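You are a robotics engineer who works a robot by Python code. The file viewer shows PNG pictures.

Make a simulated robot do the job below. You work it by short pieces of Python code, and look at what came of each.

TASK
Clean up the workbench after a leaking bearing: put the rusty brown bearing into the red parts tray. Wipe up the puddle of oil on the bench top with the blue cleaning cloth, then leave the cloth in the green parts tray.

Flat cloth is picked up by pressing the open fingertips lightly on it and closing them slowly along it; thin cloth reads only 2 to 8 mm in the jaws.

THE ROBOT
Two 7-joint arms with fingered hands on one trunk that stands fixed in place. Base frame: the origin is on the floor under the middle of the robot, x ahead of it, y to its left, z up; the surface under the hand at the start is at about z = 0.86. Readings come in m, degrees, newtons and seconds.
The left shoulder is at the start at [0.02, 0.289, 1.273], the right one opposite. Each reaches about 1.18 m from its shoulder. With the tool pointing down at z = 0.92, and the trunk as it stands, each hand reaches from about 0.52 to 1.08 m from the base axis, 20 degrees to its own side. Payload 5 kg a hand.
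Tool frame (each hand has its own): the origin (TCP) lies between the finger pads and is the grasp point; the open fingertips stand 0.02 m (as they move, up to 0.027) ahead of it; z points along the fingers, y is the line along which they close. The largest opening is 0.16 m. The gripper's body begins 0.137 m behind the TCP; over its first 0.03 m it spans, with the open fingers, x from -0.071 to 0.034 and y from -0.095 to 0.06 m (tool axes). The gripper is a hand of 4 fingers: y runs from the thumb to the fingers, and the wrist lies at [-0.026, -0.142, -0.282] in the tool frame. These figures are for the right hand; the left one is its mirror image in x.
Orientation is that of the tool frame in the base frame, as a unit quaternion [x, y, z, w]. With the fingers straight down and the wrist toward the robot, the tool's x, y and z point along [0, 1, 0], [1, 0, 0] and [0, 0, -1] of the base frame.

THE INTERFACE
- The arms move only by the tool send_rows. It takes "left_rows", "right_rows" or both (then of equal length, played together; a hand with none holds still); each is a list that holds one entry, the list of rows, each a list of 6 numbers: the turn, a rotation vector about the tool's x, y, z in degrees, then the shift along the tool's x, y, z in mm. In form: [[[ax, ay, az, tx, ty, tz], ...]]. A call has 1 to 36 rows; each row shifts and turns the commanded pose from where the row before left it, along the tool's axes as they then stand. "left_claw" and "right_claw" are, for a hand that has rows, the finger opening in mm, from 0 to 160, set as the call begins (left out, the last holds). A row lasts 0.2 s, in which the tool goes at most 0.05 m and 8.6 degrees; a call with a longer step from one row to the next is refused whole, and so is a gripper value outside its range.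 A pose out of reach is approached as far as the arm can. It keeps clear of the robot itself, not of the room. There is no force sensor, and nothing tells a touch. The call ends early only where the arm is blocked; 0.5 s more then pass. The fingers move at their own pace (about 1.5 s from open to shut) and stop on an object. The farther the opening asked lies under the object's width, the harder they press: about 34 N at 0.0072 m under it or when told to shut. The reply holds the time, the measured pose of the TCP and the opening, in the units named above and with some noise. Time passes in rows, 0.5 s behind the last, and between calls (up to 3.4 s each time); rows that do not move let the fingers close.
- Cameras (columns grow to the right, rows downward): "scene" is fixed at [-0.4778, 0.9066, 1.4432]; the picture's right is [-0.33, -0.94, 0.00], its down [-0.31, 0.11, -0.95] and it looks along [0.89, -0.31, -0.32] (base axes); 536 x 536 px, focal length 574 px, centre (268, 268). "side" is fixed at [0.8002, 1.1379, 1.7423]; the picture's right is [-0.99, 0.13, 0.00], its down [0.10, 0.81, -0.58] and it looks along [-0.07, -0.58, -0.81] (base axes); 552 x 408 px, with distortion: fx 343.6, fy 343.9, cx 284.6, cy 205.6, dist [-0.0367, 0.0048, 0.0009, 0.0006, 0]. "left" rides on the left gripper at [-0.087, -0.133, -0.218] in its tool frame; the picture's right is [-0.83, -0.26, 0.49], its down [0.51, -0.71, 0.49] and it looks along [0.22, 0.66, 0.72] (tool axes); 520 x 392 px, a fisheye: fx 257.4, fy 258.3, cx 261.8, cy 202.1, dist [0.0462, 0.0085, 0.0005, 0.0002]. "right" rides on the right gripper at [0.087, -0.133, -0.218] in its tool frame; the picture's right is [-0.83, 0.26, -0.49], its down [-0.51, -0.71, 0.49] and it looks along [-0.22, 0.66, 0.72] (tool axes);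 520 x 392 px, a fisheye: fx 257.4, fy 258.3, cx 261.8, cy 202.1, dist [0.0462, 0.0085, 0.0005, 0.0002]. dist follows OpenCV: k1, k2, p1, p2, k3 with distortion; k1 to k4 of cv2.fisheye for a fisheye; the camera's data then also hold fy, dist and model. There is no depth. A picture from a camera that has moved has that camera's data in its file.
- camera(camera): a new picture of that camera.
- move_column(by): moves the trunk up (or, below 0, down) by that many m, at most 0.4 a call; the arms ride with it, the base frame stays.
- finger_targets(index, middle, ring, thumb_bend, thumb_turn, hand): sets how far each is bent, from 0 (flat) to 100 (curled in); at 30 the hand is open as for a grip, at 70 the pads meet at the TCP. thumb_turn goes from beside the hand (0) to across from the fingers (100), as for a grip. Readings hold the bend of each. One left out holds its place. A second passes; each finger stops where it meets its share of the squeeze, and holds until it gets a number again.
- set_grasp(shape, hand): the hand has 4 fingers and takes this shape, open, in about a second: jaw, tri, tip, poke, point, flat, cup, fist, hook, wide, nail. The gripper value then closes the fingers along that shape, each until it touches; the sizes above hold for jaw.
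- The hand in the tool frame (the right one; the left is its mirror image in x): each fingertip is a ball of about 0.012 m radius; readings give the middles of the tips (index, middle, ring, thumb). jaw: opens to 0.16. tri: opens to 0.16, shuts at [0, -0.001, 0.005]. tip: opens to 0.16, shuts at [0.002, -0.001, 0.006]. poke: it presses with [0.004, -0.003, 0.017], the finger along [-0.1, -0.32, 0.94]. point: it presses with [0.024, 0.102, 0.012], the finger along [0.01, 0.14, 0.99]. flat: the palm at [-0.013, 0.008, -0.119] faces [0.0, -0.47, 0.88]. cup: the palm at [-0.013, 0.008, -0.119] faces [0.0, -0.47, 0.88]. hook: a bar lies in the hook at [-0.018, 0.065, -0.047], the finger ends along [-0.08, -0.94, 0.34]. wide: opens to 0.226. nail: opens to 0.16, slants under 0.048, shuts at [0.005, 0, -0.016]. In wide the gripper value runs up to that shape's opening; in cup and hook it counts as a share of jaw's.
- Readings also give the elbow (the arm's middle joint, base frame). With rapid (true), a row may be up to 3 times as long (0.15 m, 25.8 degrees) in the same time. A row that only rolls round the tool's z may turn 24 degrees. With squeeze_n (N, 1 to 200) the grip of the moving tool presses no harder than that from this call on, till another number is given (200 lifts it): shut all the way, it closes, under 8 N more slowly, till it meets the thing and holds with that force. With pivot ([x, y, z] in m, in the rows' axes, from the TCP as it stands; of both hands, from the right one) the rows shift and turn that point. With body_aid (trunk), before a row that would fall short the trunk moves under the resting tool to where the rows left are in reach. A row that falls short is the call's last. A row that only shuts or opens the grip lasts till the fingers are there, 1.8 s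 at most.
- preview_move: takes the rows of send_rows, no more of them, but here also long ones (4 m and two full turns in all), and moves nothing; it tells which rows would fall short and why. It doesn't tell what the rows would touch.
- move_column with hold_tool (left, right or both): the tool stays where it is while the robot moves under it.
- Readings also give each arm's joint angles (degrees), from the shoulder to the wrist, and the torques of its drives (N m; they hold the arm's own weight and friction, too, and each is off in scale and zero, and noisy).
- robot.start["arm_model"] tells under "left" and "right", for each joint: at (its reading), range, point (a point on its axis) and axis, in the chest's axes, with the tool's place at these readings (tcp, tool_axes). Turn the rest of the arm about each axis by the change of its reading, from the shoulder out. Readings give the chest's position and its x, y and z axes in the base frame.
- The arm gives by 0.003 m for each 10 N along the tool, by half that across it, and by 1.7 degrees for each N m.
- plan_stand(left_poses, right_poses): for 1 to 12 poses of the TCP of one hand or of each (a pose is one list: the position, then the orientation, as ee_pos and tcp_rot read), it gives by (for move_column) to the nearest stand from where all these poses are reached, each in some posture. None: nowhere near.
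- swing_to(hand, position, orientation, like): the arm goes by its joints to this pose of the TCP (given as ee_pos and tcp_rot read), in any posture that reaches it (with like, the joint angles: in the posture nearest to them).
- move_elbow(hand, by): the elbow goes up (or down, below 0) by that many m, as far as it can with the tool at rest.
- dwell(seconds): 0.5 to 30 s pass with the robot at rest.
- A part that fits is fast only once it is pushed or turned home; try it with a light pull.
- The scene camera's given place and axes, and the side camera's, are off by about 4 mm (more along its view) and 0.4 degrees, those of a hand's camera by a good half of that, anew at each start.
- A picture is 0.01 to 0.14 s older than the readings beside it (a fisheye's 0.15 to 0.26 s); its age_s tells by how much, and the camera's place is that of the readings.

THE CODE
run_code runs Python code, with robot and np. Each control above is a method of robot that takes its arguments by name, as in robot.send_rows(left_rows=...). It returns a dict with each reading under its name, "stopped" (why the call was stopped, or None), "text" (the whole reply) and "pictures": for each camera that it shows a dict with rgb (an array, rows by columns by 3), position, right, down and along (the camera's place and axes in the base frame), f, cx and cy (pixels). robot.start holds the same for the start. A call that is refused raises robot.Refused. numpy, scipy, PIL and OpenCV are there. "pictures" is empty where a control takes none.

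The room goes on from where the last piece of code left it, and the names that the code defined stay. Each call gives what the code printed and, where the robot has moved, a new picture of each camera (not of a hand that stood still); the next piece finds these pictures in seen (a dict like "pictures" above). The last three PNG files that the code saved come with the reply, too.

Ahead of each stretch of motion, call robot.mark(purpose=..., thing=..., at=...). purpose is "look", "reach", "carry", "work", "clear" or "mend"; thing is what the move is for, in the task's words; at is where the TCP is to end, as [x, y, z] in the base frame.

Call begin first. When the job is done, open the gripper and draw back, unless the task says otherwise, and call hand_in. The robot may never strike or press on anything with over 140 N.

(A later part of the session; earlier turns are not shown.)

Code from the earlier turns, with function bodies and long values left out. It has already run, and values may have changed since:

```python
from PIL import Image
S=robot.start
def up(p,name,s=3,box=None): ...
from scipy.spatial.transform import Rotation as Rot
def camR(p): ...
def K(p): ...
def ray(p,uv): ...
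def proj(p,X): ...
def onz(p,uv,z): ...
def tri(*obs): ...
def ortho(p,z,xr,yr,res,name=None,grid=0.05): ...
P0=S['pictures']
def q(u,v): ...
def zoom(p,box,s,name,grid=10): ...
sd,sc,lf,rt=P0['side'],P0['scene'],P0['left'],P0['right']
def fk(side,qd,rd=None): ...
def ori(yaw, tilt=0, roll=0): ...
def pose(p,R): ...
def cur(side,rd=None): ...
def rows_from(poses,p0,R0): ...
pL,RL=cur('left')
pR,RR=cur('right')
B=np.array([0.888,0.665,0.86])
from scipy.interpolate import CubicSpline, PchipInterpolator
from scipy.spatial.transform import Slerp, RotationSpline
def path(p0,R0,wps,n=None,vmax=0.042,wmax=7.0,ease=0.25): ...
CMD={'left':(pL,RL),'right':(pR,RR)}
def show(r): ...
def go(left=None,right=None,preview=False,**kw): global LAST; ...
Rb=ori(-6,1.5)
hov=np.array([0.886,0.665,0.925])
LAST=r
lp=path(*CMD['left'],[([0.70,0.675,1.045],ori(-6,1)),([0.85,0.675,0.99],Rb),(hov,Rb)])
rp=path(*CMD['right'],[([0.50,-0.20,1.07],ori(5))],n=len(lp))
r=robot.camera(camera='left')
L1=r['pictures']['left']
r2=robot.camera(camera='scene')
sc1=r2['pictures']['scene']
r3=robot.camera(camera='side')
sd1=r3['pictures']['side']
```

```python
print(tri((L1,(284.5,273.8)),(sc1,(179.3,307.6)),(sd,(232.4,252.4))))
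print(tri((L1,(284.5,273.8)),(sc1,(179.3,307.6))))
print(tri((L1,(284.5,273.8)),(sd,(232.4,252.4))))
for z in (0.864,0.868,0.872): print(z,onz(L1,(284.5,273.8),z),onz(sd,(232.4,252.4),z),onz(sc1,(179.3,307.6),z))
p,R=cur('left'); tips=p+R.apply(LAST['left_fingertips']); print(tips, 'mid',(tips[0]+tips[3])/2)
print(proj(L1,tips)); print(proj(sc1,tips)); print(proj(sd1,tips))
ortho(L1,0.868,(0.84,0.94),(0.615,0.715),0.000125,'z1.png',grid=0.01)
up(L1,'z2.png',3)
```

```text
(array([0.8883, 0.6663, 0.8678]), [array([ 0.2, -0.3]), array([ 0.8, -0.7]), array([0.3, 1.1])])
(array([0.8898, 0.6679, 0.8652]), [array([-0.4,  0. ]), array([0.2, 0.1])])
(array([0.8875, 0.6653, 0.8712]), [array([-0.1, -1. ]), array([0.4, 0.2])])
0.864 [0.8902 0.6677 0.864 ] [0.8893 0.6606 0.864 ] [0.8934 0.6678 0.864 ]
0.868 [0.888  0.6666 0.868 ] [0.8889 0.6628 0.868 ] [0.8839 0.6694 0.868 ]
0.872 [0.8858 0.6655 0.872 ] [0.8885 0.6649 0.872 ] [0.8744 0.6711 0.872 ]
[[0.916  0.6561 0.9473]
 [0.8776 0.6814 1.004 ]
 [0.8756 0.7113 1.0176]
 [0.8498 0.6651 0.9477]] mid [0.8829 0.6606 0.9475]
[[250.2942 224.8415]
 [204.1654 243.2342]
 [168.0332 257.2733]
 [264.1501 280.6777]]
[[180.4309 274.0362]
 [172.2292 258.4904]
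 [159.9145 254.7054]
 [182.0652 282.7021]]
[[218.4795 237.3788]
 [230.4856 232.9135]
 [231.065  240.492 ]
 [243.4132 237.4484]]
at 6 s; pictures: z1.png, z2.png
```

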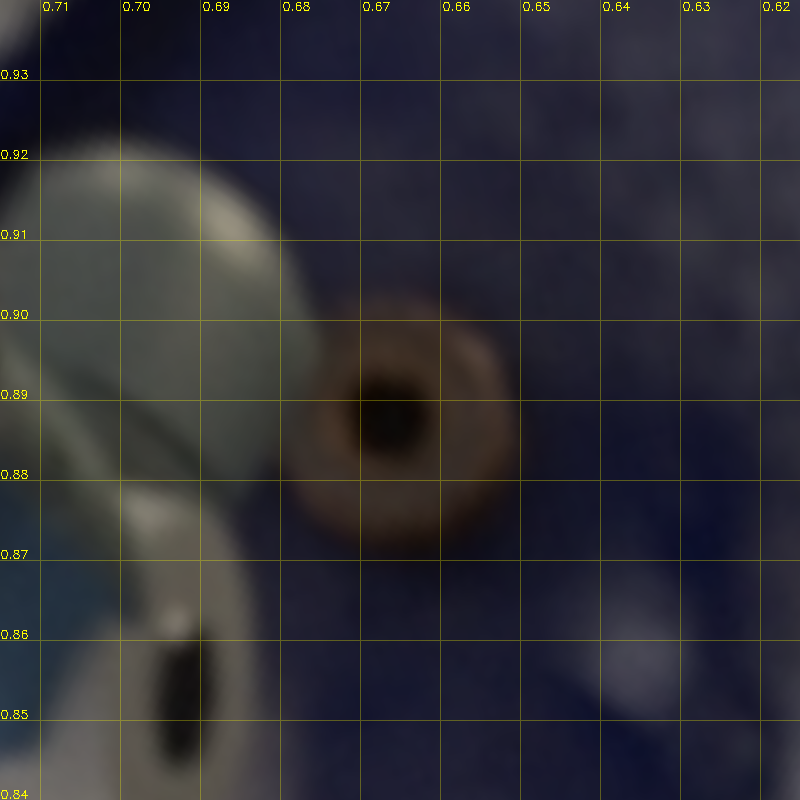

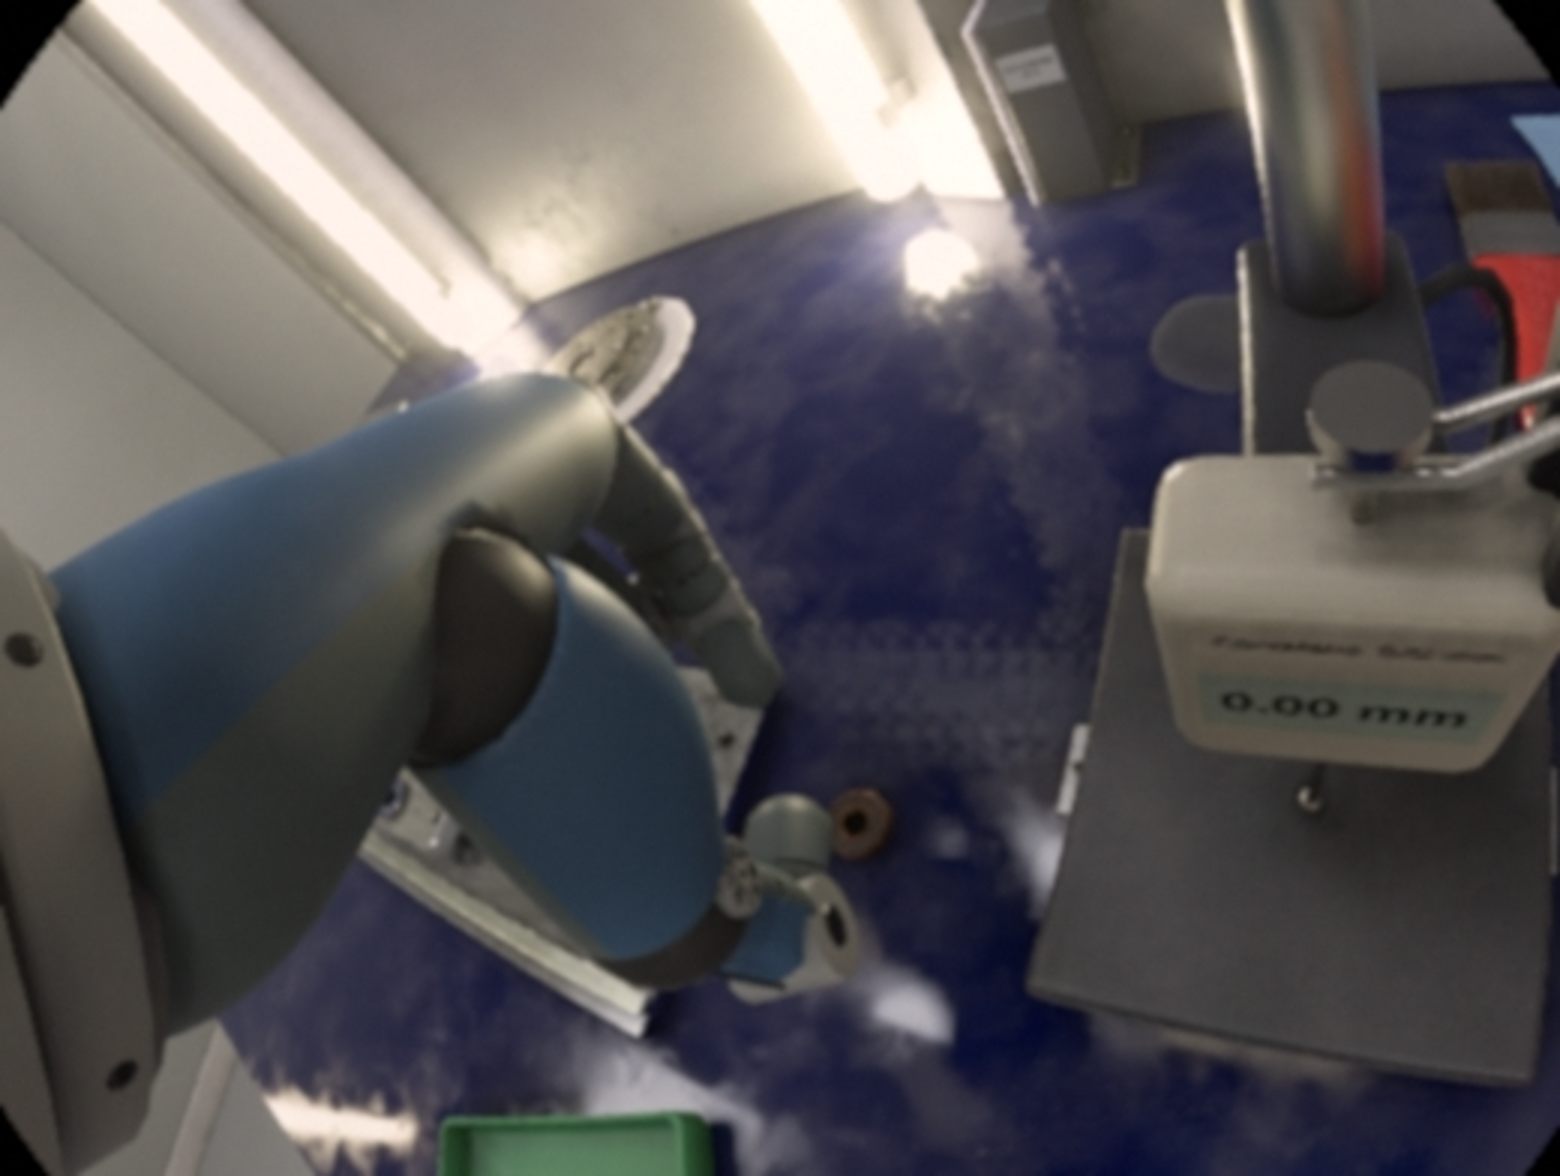

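```python
robot.mark(purpose='reach',thing='rusty brown bearing',at=[0.8884,0.6707,0.857])
c,Rc=CMD['left']
d=np.array([0.8884,0.6707,0.868])-p
lp=path(c,Rc,[(c+d*[0.9,0.9,0.5],Rc),(c+d,Rc)],n=5)
r=go(left=lp)
p,R=cur('left'); tips=p+R.apply(LAST['left_fingertips']); print(tips, 'mid',(tips[0]+tips[3])/2)
L2=robot.camera(camera='left')['pictures']['left']
zoom(L2,(210,190,320,320),8,'z1.png')
sc2=robot.camera(camera='scene')['pictures']['scene']
zoom(sc2,(140,220,260,330),8,'z2.png')
print(proj(L2,tips),proj(L2,[0.888,0.6666,0.868]))
```

```text
left [0.8895 0.671  0.867 ] cmd err mm [-0.6  0.3  5.1] deg [ 0.08  0.03 -0.16] grip 0.0378 
   q [96.8, 20.6, -36.5, 36.8, -101.6, 45.6, 107.6] 
   tq [50.96, -4.44, -6.71, -18.57, 2.24, -1.05, 0.06] elbow [0.4311, 0.4677, 1.2905]
right [ 0.499  -0.2001  1.0695] cmd err mm [-1.  -0.1 -0.5] deg [-0.   -0.   -0.22] grip 0.1598 
   q [153.3, 39.4, 34.6, 142.6, 70.0, 48.6, -83.2] 
   tq [33.76, -9.37, 17.35, -10.82, -2.2, 0.38, 0.15] elbow [0.2077, -0.5565, 1.5779]
stopped None clock 7.3 chest [0.0094, 0.0021, 1.2727]
[[0.9212 0.662  0.883 ]
 [0.8833 0.6874 0.9399]
 [0.8814 0.7173 0.9536]
 [0.8551 0.6712 0.8838]] mid [0.8882 0.6666 0.8834]
[[251.0272 224.063 ]
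 [204.6856 242.2084]
 [168.2167 256.2358]
 [264.8991 280.178 ]] [265.1191 255.7746]
at 7 s; pictures: scene, left, side, z1.png, z2.png
```

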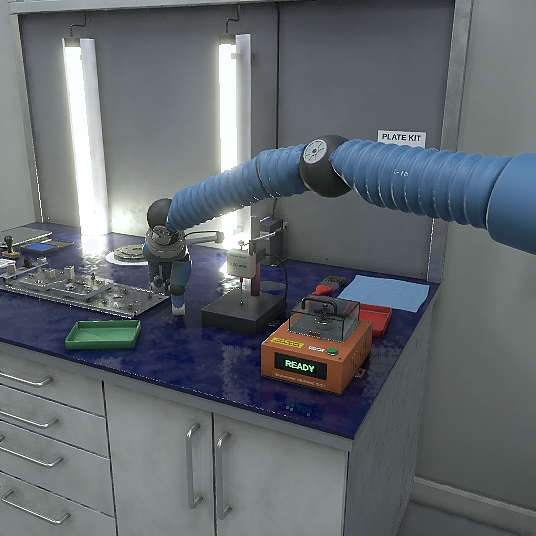

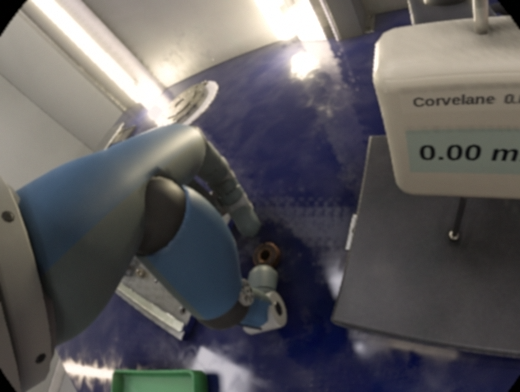

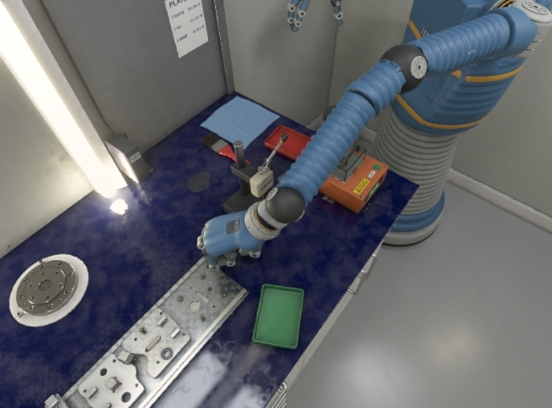

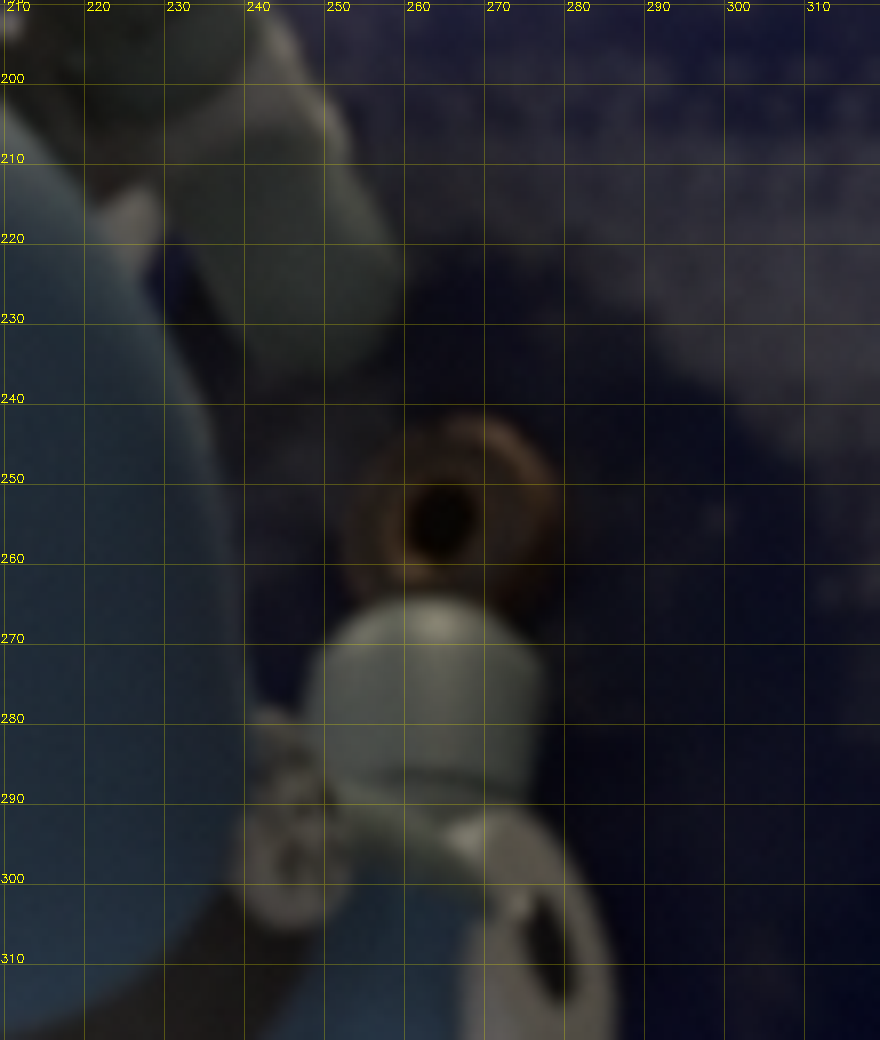

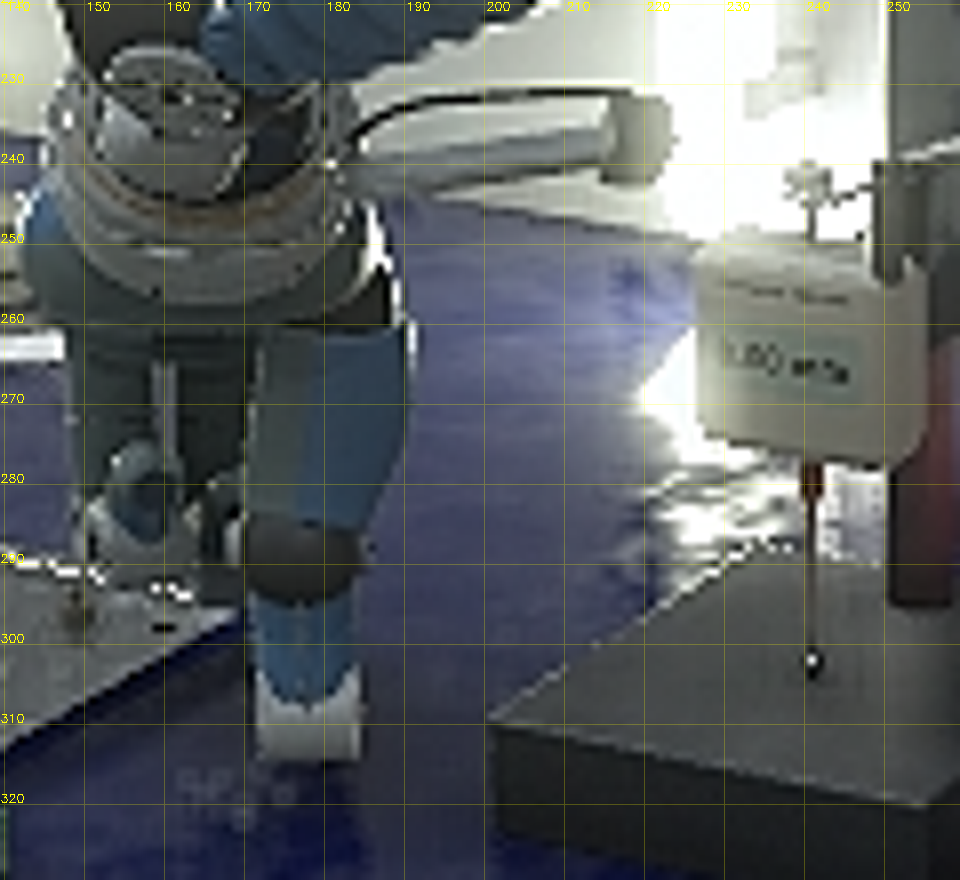

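```python
c,Rc=CMD['left']
lp=[(c+[-0.0005,-0.0018,-0.005],Rc),(c+[-0.0005,-0.002,-0.010],Rc),(c+[-0.0005,-0.002,-0.013],Rc)]
r=go(left=lp)
p,R=cur('left'); tips=p+R.apply(LAST['left_fingertips']); print(tips, 'mid',(tips[0]+tips[3])/2, LAST['left_fingertips'])
L3=robot.camera(camera='left')['pictures']['left']
g=(np.clip((L3['rgb']/255.)**0.6,0,1)*255).astype(np.uint8)
zoom({'rgb':g},(210,190,320,320),8,'z1.png')
```

```text
left [0.89   0.6696 0.8569] cmd err mm [0.4 0.9 8. ] deg [ 0.14 -0.37  0.16] grip 0.038 
   q [96.0, 21.2, -34.0, 36.1, -103.2, 44.3, 107.5] 
   tq [46.65, -3.6, -6.05, -17.16, 1.55, -0.94, -0.14] elbow [0.429, 0.4659, 1.2895]
right [ 0.4988 -0.2003  1.0694] cmd err mm [-1.2 -0.3 -0.6] deg [-0.   -0.   -0.22] grip 0.1598 
   q [153.0, 39.3, 34.6, 142.6, 69.8, 48.6, -83.0] 
   tq [32.72, -9.58, 17.95, -11.44, -2.15, 0.24, 0.12] elbow [0.2067, -0.5564, 1.5833]
stopped None clock 8.5 chest [0.009, 0.0023, 1.2737]
[[0.9211 0.6611 0.8732]
 [0.8832 0.6859 0.9298]
 [0.881  0.7158 0.9434]
 [0.8555 0.6696 0.8735]] mid [0.8883 0.6654 0.8734] [[-0.0052, 0.0323, -0.0153], [0.0157, -0.0061, -0.0731], [0.0453, -0.0108, -0.0868], [-0.0035, -0.0338, -0.0177]]
at 9 s; pictures: scene, left, side, z1.png
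```

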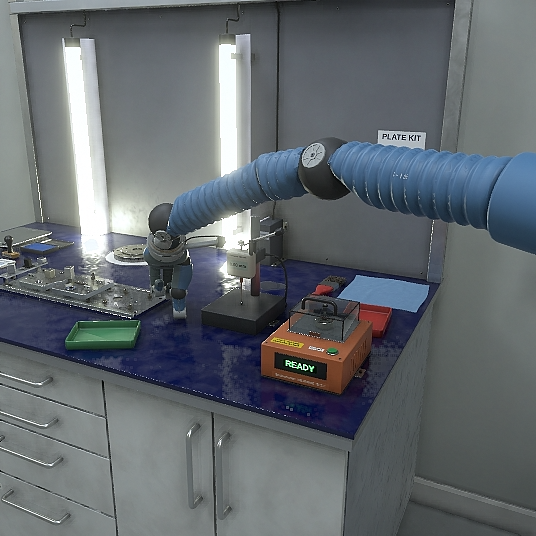

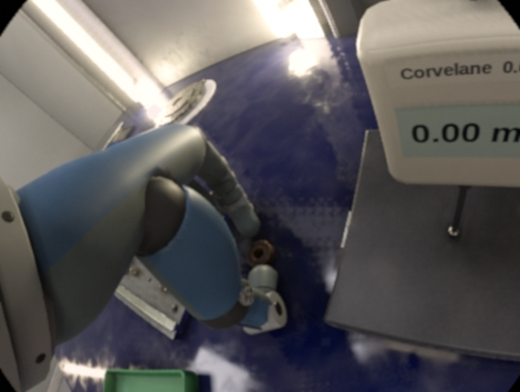

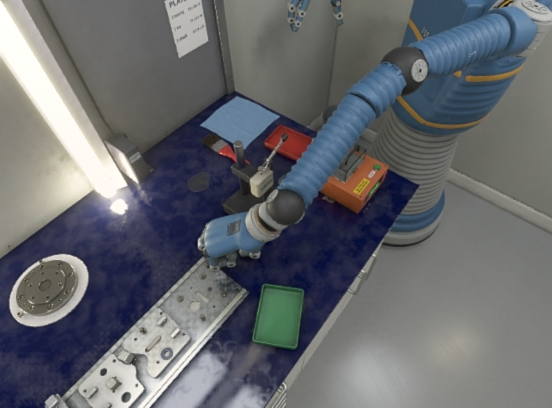

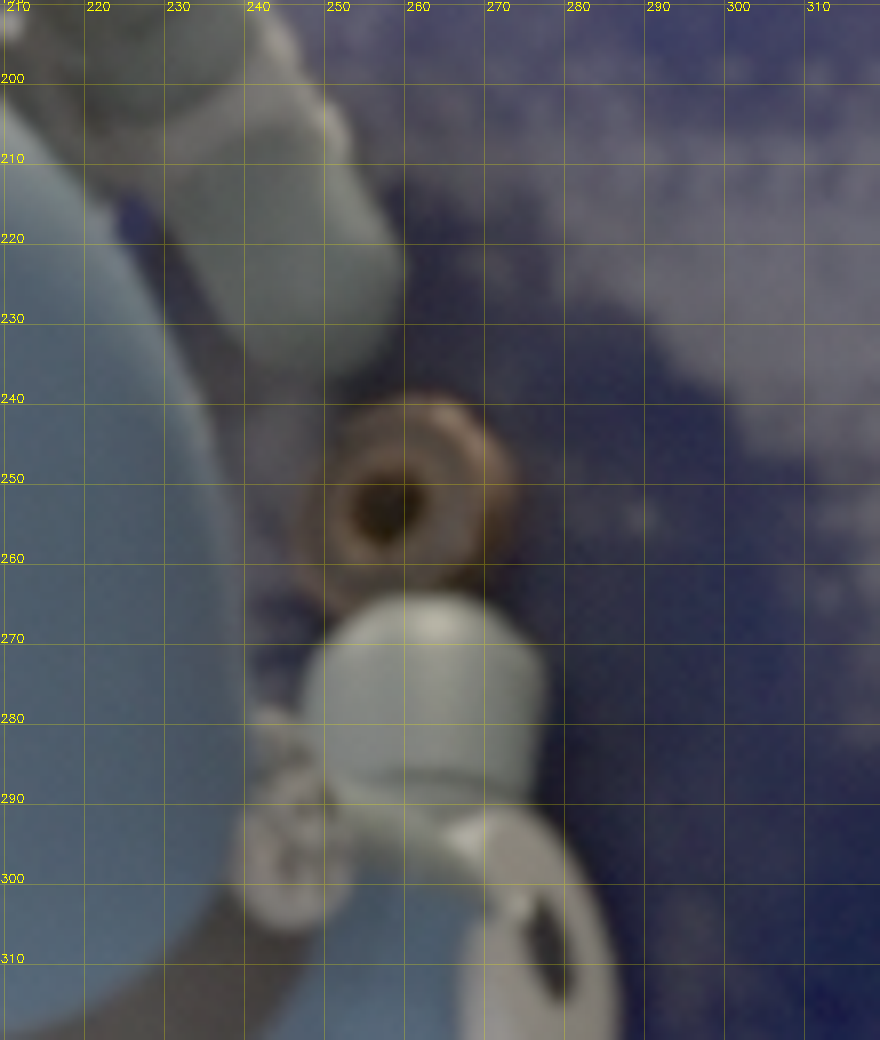

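```python
c,Rc=CMD['left']
r=go(left=[(c,Rc)],left_claw=0,squeeze_n=5)
print(r['left_fingertips'],r['left_bend'])
```

```text
left [0.8904 0.6692 0.8559] cmd err mm [0.8 0.5 7. ] deg [ 0.13 -0.54  0.16] grip 0.0256 
   q [96.0, 21.2, -34.0, 36.0, -103.1, 44.3, 107.6] 
   tq [45.52, -4.79, -5.95, -15.99, 1.12, -0.41, -0.24] elbow [0.429, 0.4659, 1.2895]
right [ 0.4994 -0.1997  1.0701] cmd err mm [-0.6  0.3  0.1] deg [-0.   -0.   -0.22] grip 0.1598 
   q [153.1, 39.2, 34.6, 142.6, 69.9, 48.6, -83.1] 
   tq [33.81, -7.96, 16.87, -11.63, -2.25, 0.22, 0.19] elbow [0.2101, -0.5584, 1.5797]
stopped None clock 9.4 chest [0.009, 0.0024, 1.2737]
[[-0.0065, 0.0242, -0.0152], [0.0157, -0.0061, -0.0731], [0.0453, -0.0108, -0.0868], [-0.0025, -0.0272, -0.0166]] [72.0, 93.0, 95.0, 47.0, 100.0]
at 9 s; pictures: scene, left, side
```

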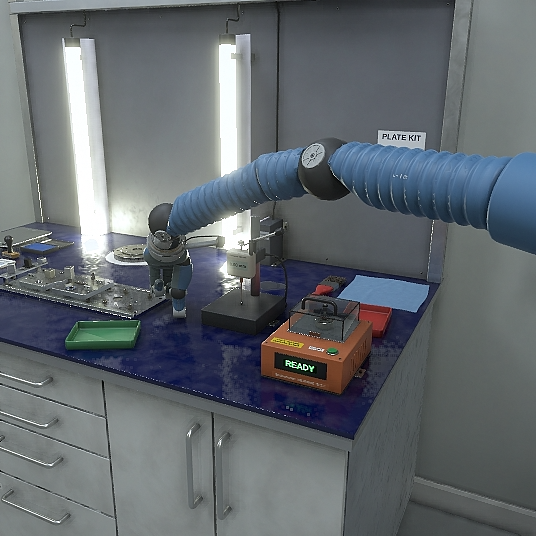

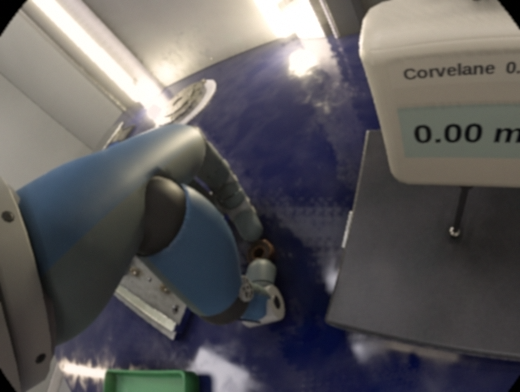

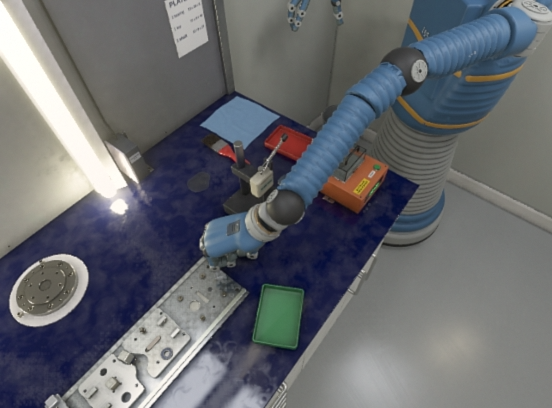

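```python
robot.mark(purpose='carry',thing='rusty brown bearing',at=[0.672,0.253,0.862])
c,Rc=CMD['left']
r=go(left=[(c+[0,0,0.008*i],Rc) for i in range(1,6)])
print(r['left_fingertips'],r['left_bend'])
L4=robot.camera(camera='left')['pictures']['left']
def gam(p,g=0.6): return {**p,'rgb':(np.clip((p['rgb']/255.)**g,0,1)*255).astype(np.uint8)}
zoom(gam(L4),(210,190,320,320),8,'z1.png')
zoom(gam(robot.camera(camera='scene')['pictures']['scene']),(140,220,260,330),8,'z2.png')
```

```text
left [0.8872 0.6681 0.893 ] cmd err mm [-2.4 -0.6  4.1] deg [ 0.16 -0.05  0.  ] grip 0.0 
   q [100.4, 19.9, -35.9, 40.2, -103.6, 45.5, 107.2] 
   tq [51.13, -7.04, -6.97, -19.17, 2.03, -0.82, 0.04] elbow [0.433, 0.4596, 1.3221]
right [ 0.4996 -0.1997  1.0701] cmd err mm [-0.4  0.3  0.1] deg [-0.   -0.   -0.22] grip 0.1598 
   q [153.1, 39.3, 34.6, 142.6, 69.9, 48.6, -83.1] 
   tq [33.39, -8.06, 18.01, -11.25, -2.19, 0.32, 0.26] elbow [0.2058, -0.5582, 1.5804]
stopped None clock 11.0 chest [0.0095, 0.0027, 1.2737]
[[-0.0072, 0.0112, -0.0146], [0.0146, -0.0065, -0.0729], [0.0453, -0.0108, -0.0868], [-0.0034, -0.0148, -0.0168]] [74.0, 93.0, 95.0, 55.0, 100.0]
at 11 s; pictures: scene, left, side, z1.png, z2.png
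```

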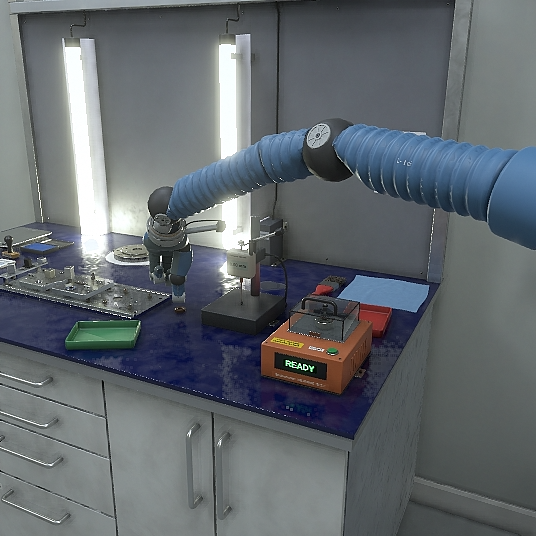

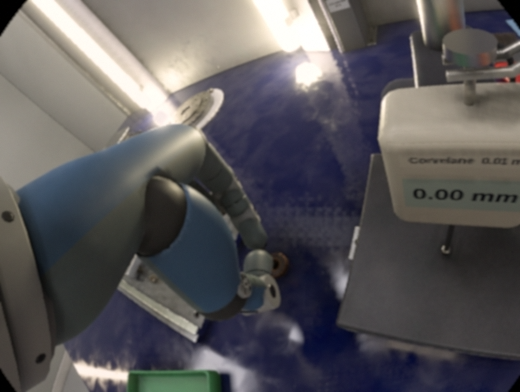

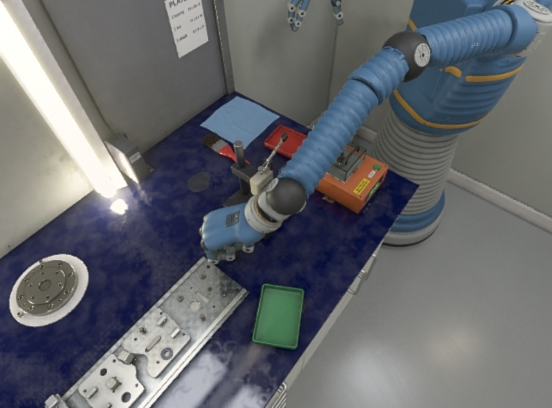

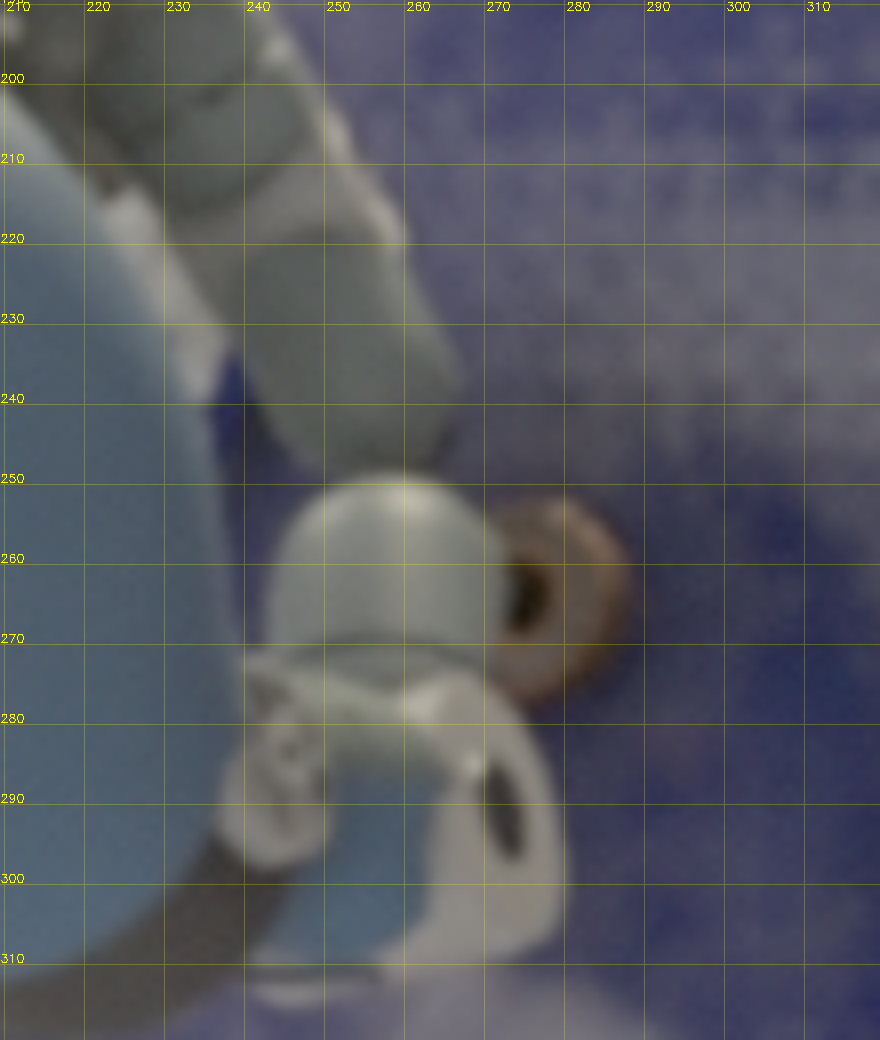

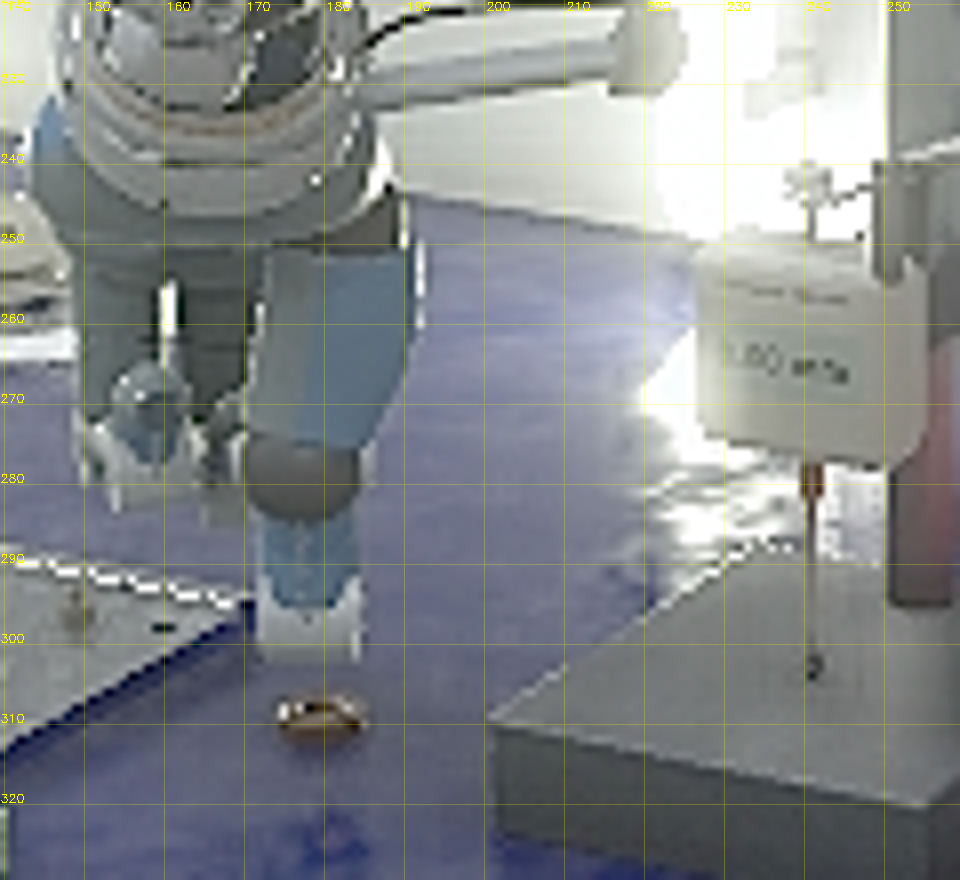

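```python
def totool(p,uv,xt,TP,TR):
    o=TR.inv().apply(p['position']-TP); d=TR.inv().apply(ray(p,uv)); t=(xt-o[0])/d[0]; return o+t*d
TP=np.array([0.8843,0.665,0.9311]); TR=Rot.from_rotvec(np.radians([0.06,-0.29,0]))*Rb
for xt in (-0.014,-0.018,-0.022): print('knuckle face (left cam)',totool(L1,(278+2.4,308+1),xt,TP,TR))
for xt in (0.010,0.014): print('knuckle face (side cam)',totool(sd1,(253.5+0.3,241+1.1),xt,TP,TR))
d=ray(sc1,(180,289.5-0.7)); 
for x in (0.81,0.82,0.83): t=(x-sc1['position'][0])/d[0]; X=sc1['position']+t*d; print(X,TR.inv().apply(X-TP))
print('bearing',tri((L1,(284.5,273.8)),(L2,(264.7,254.3)),(L3,(258,253))))
print('now',onz(L4,(274,263.8),0.868))
ims=[zoom(gam(robot.camera(camera='side')['pictures']['side']),(185,210,275,280),12,None,0)]
Image.fromarray(ims[0]).save('z1.png')
zoom(gam(P0['side']),(235,20,325,90),12,'z2.png',0)
zoom(gam(P0['right']),(200,130,340,370),5,'z3.png',0)
```

```text
knuckle face (left cam) [-0.014  -0.0681 -0.0276]
knuckle face (left cam) [-0.018  -0.0716 -0.0379]
knuckle face (left cam) [-0.022  -0.075  -0.0482]
knuckle face (side cam) [ 0.01   -0.0618 -0.0163]
knuckle face (side cam) [ 0.014  -0.0622 -0.0233]
[0.81   0.6781 0.9476] [ 0.0053 -0.0747 -0.0189]
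[0.82   0.6764 0.9438] [ 0.0046 -0.0647 -0.0147]
[0.83   0.6746 0.9399] [ 0.0039 -0.0547 -0.0105]
bearing (array([0.8849, 0.6644, 0.8742]), [array([ 0.2, -0.4]), array([0.2, 0.5]), array([-0.5, -0. ])])
now [0.8876 0.6661 0.868 ]
at 11 s; pictures: z1.png, z2.png, z3.png
```

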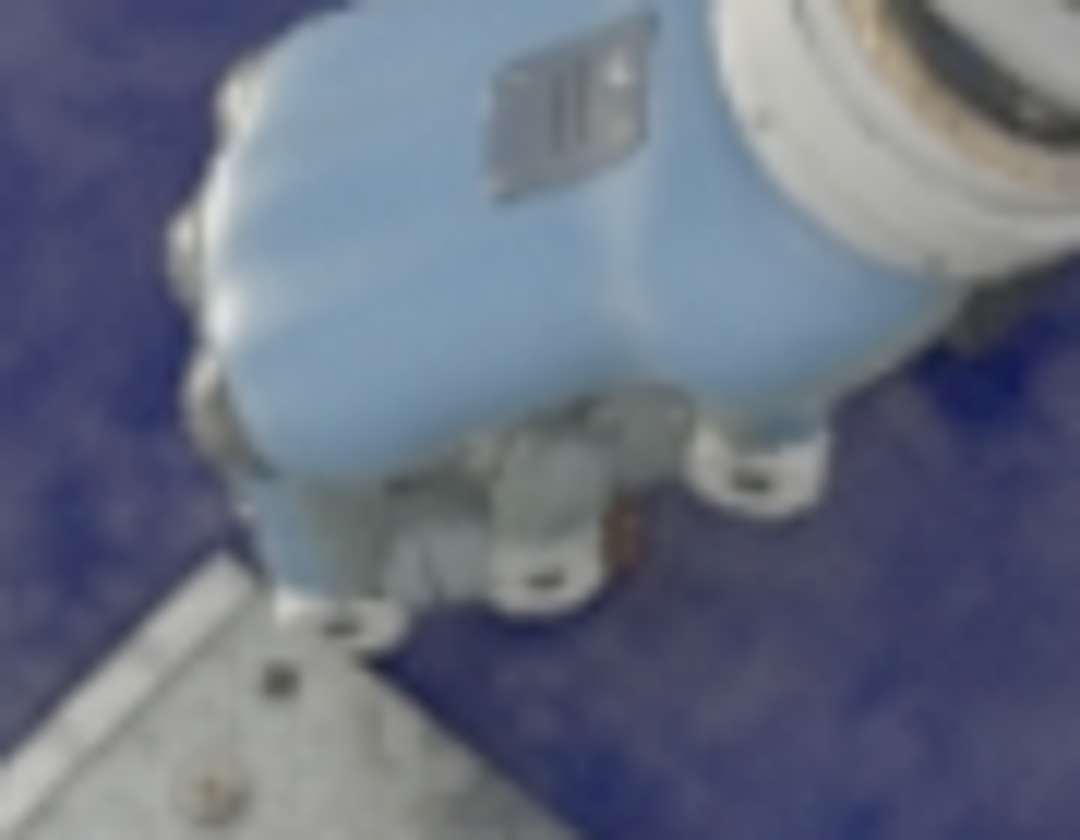

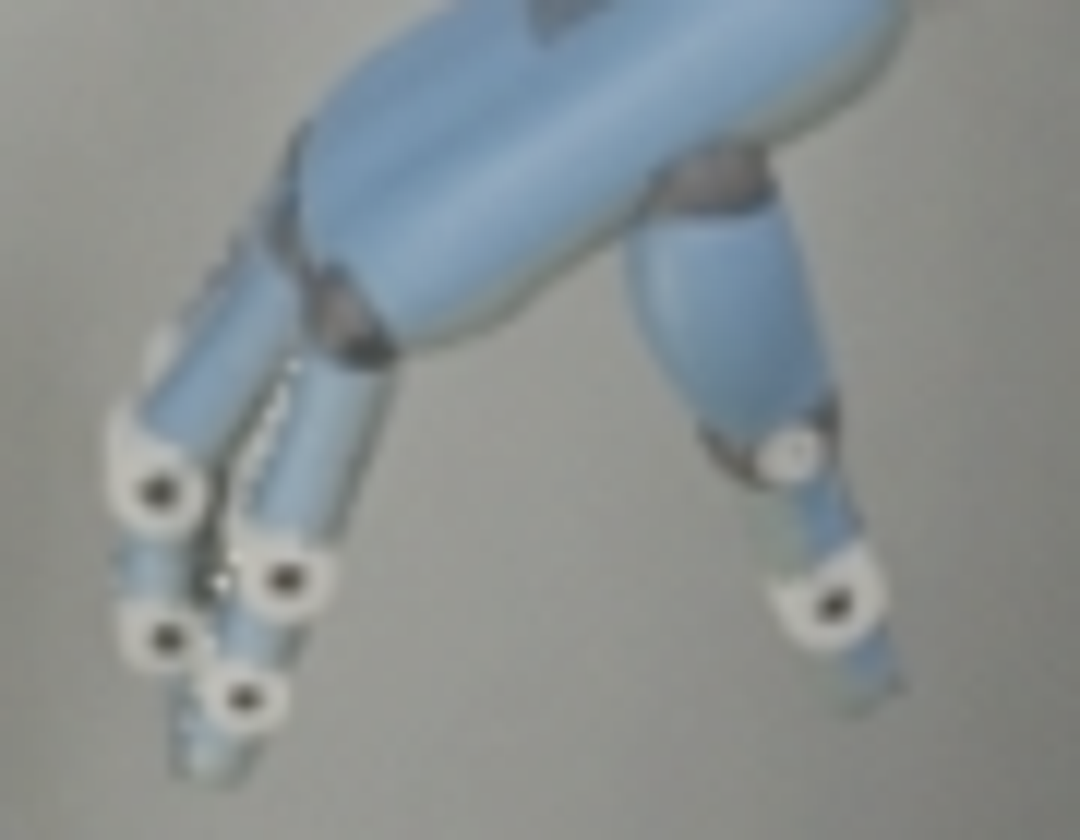

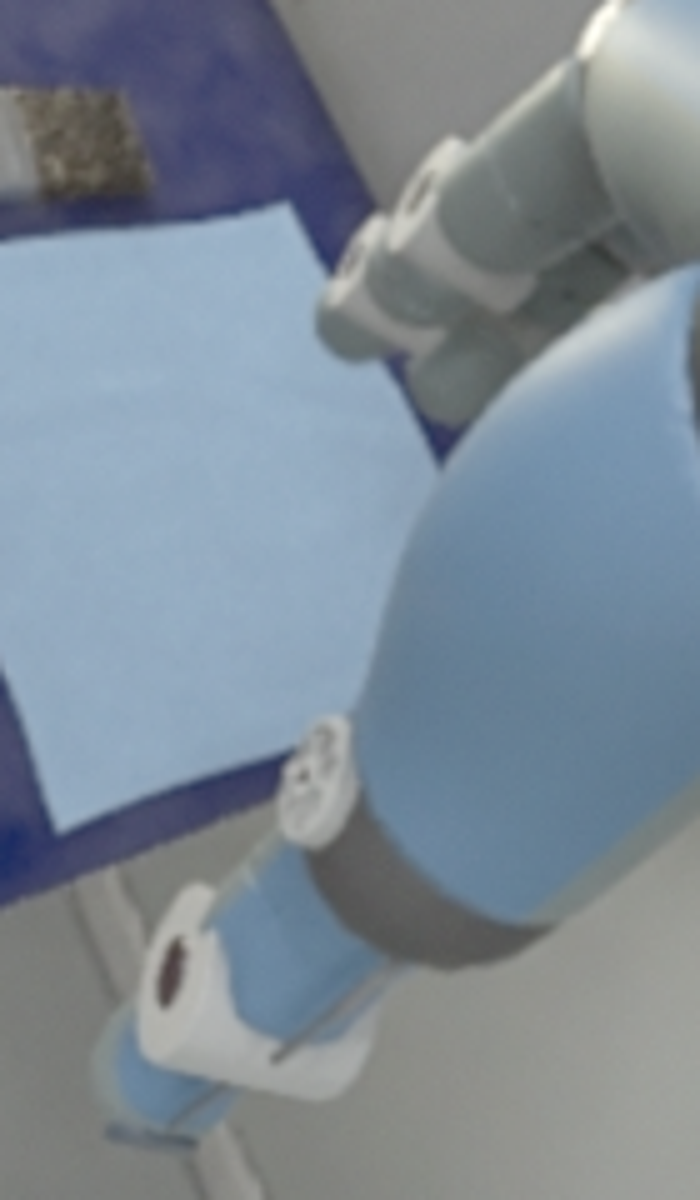

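```python
robot.mark(purpose='mend',thing='rusty brown bearing',at=[0.8888,0.6694,0.856])
c,Rc=CMD['left']; print(c)
Rl=ori(-6,-0.3)
tg=np.array([0.8890,0.6688,0.8495])
fr=[0.02,0.1,0.3,0.55,0.78,0.92,1.0]
sl=Slerp([0,1],Rot.concatenate([Rc,Rl]))
lp=[(c+(tg-c)*np.array([min(1,2*f),min(1,2*f),f]),sl(min(1,(i+1)/4))) for i,f in enumerate(fr)]
go(left=lp,preview=True)
r=go(left=lp,left_claw=38,squeeze_n=200)
p,R=cur('left'); tips=p+R.apply(LAST['left_fingertips']); print(tips, 'mid',(tips[0]+tips[3])/2, LAST['left_fingertips'])
L5=robot.camera(camera='left')['pictures']['left']
zoom(gam(L5),(210,190,320,320),8,'z1.png')
```

```text
[0.8896 0.6687 0.8889]
every row is in reach
left fingertips at the last pose, as now bent (base frame): [[0.898, 0.661, 0.869], [0.884, 0.684, 0.928], [0.882, 0.714, 0.941], [0.873, 0.666, 0.871]]
left [0.8875 0.6684 0.8576] cmd err mm [-1.5 -0.4  8.1] deg [ 0.22 -0.07 -0.  ] grip 0.0377 
   q [94.7, 20.8, -36.9, 33.4, -104.2, 46.4, 111.7] 
   tq [46.44, -3.95, -5.91, -16.05, 1.35, -0.48, -0.17] elbow [0.4345, 0.4659, 1.2809]
right [ 0.4991 -0.2     1.0703] cmd err mm [-0.9  0.   0.3] deg [-0.   -0.   -0.22] grip 0.1598 
   q [153.1, 39.3, 34.6, 142.6, 69.9, 48.6, -83.1] 
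   tq [33.27, -9.78, 17.55, -11.8, -2.16, 0.14, 0.19] elbow [0.2058, -0.5582, 1.5804]
stopped None clock 12.8 chest [0.009, 0.0024, 1.2738]
[[0.9174 0.6604 0.8737]
 [0.8844 0.6847 0.9321]
 [0.8818 0.7142 0.9446]
 [0.854  0.6689 0.8743]] mid [0.8857 0.6646 0.874 ] [[-0.0048, 0.0305, -0.0163], [0.0162, -0.0051, -0.0744], [0.0453, -0.0108, -0.0868], [-0.0029, -0.0334, -0.0166]]
at 13 s; pictures: scene, left, side, z1.png
```

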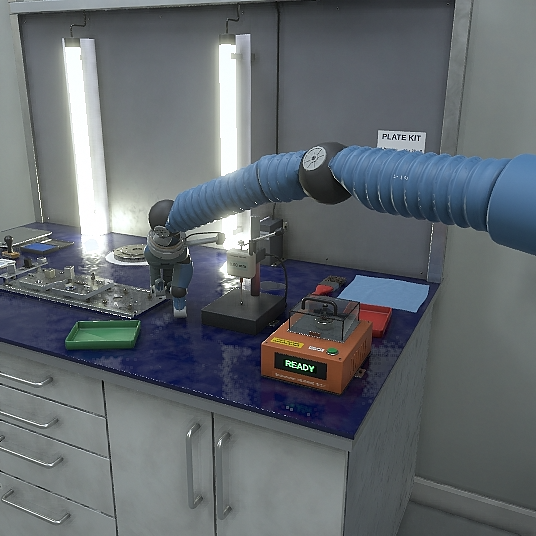

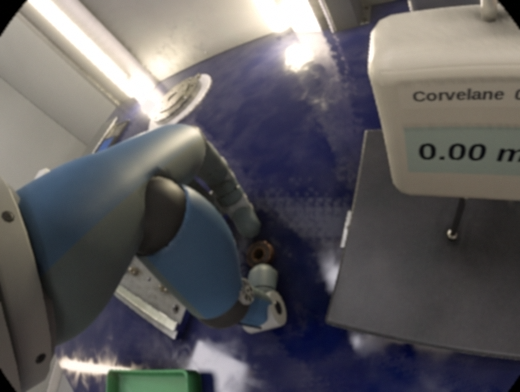

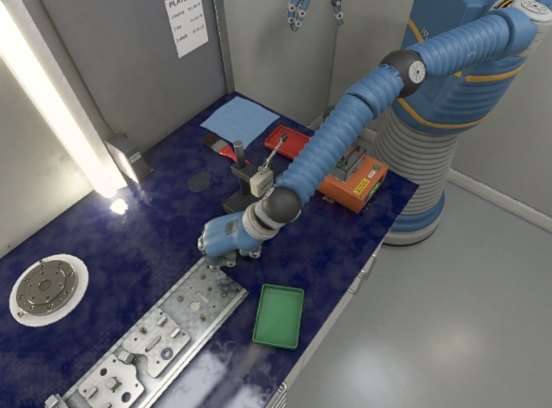

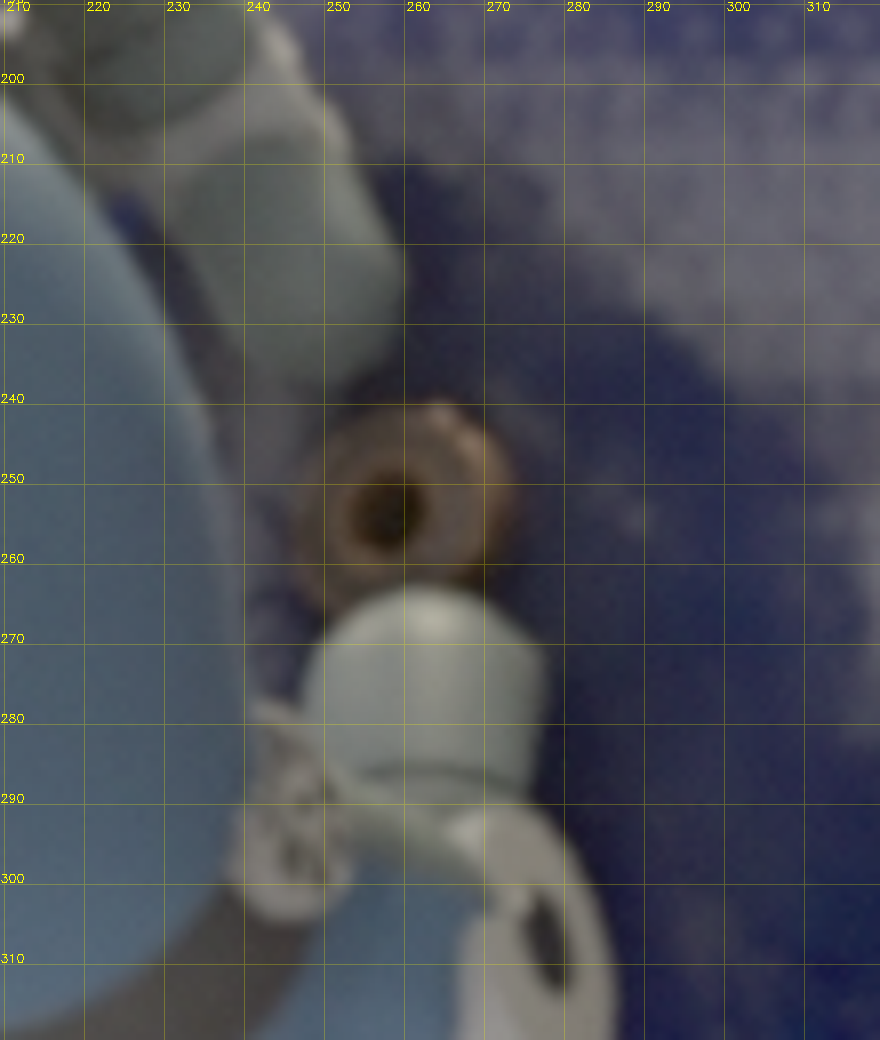

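```python
c,Rc=CMD['left']
r=go(left=[(c,Rc)]*4,left_claw=0,squeeze_n=7)
p,R=cur('left'); tips=p+R.apply(LAST['left_fingertips']); print(tips, 'dist',np.linalg.norm(tips[0]-tips[3]), LAST['left_fingertips'],r['left_bend'])
L6=robot.camera(camera='left')['pictures']['left']
zoom(gam(L6),(210,190,320,320),8,'z1.png')
print(r['text'])
```

```text
left [0.8889 0.6677 0.8577] cmd err mm [-0.1 -1.1  8.2] deg [ 0.05 -0.22 -0.16] grip 0.021 
   q [94.6, 20.9, -36.8, 33.0, -104.1, 46.4, 111.8] 
   tq [46.53, -2.77, -6.55, -16.16, 1.16, -0.81, -0.21] elbow [0.432, 0.4683, 1.279]
right [ 0.4994 -0.1998  1.0701] cmd err mm [-0.6  0.2  0.1] deg [-0.   -0.   -0.22] grip 0.1598 
   q [153.1, 39.2, 34.6, 142.6, 69.9, 48.6, -83.1] 
   tq [33.23, -8.53, 17.39, -11.16, -2.14, 0.25, 0.19] elbow [0.2088, -0.5571, 1.5802]
stopped None clock 14.8 chest [0.0091, 0.0023, 1.2737]
[[0.9106 0.6599 0.8737]
 [0.8864 0.6836 0.9433]
 [0.885  0.7137 0.9541]
 [0.8632 0.6677 0.8758]] dist 0.04812172066749066 [[-0.0054, 0.0224, -0.016], [0.0157, -0.0043, -0.0856], [0.0454, -0.009, -0.0963], [-0.0027, -0.0256, -0.0181]] [73.0, 98.0, 99.0, 51.0, 100.0]
clock: 14.8
left_ee_pos: [0.8889, 0.6677, 0.8577]
left_tcp_rot: [0.744, 0.668, 0.0, -0.001]
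left_grip_width: 0.021
left_shape: nail
left_bend: [73.0, 98.0, 99.0, 51.0, 100.0]
left_fingertips: [[-0.0054, 0.0224, -0.016], [0.0157, -0.0043, -0.0856], [0.0454, -0.009, -0.0963], [-0.0027, -0.0256, -0.0181]]
left_joint angles: [94.6, 20.9, -36.8, 33.0, -104.1, 46.4, 111.8]
left_joint torques: [46.53, -2.77, -6.55, -16.16, 1.16, -0.81, -0.21]
left_elbow: [0.432, 0.4683, 1.279]
right_ee_pos: [0.4994, -0.1998, 1.0701]
right_tcp_rot: [0.677, 0.736, 0.0, 0.0]
right_grip_width: 0.1598
right_shape: jaw
right_bend: [30.0, 30.0, 30.0, 30.0, 97.0]
right_fingertips: [[0.0107, 0.0911, 0.0053], [-0.0189, 0.0926, 0.0062], [-0.0484, 0.0935, 0.0002], [0.0002, -0.0935, 0.0026]]
right_joint angles: [153.1, 39.2, 34.6, 142.6, 69.9, 48.6, -83.1]
right_joint torques: [33.23, -8.53, 17.39, -11.16, -2.14, 0.25, 0.19]
right_elbow: [0.2088, -0.5571, 1.5802]
left joints allow a turn about the tool's z of: [0.0, -40.0]
trunk travel left (down, up): [-0.275, 0.415]
chest position: [0.0091, 0.0023, 1.2737]
chest axes: [[1.0, 0.0, -0.0073], [0.0, 1.0, -0.0012], [0.0073, 0.0012, 1.0]]
at 15 s; pictures: scene, left, side, z1.png
```

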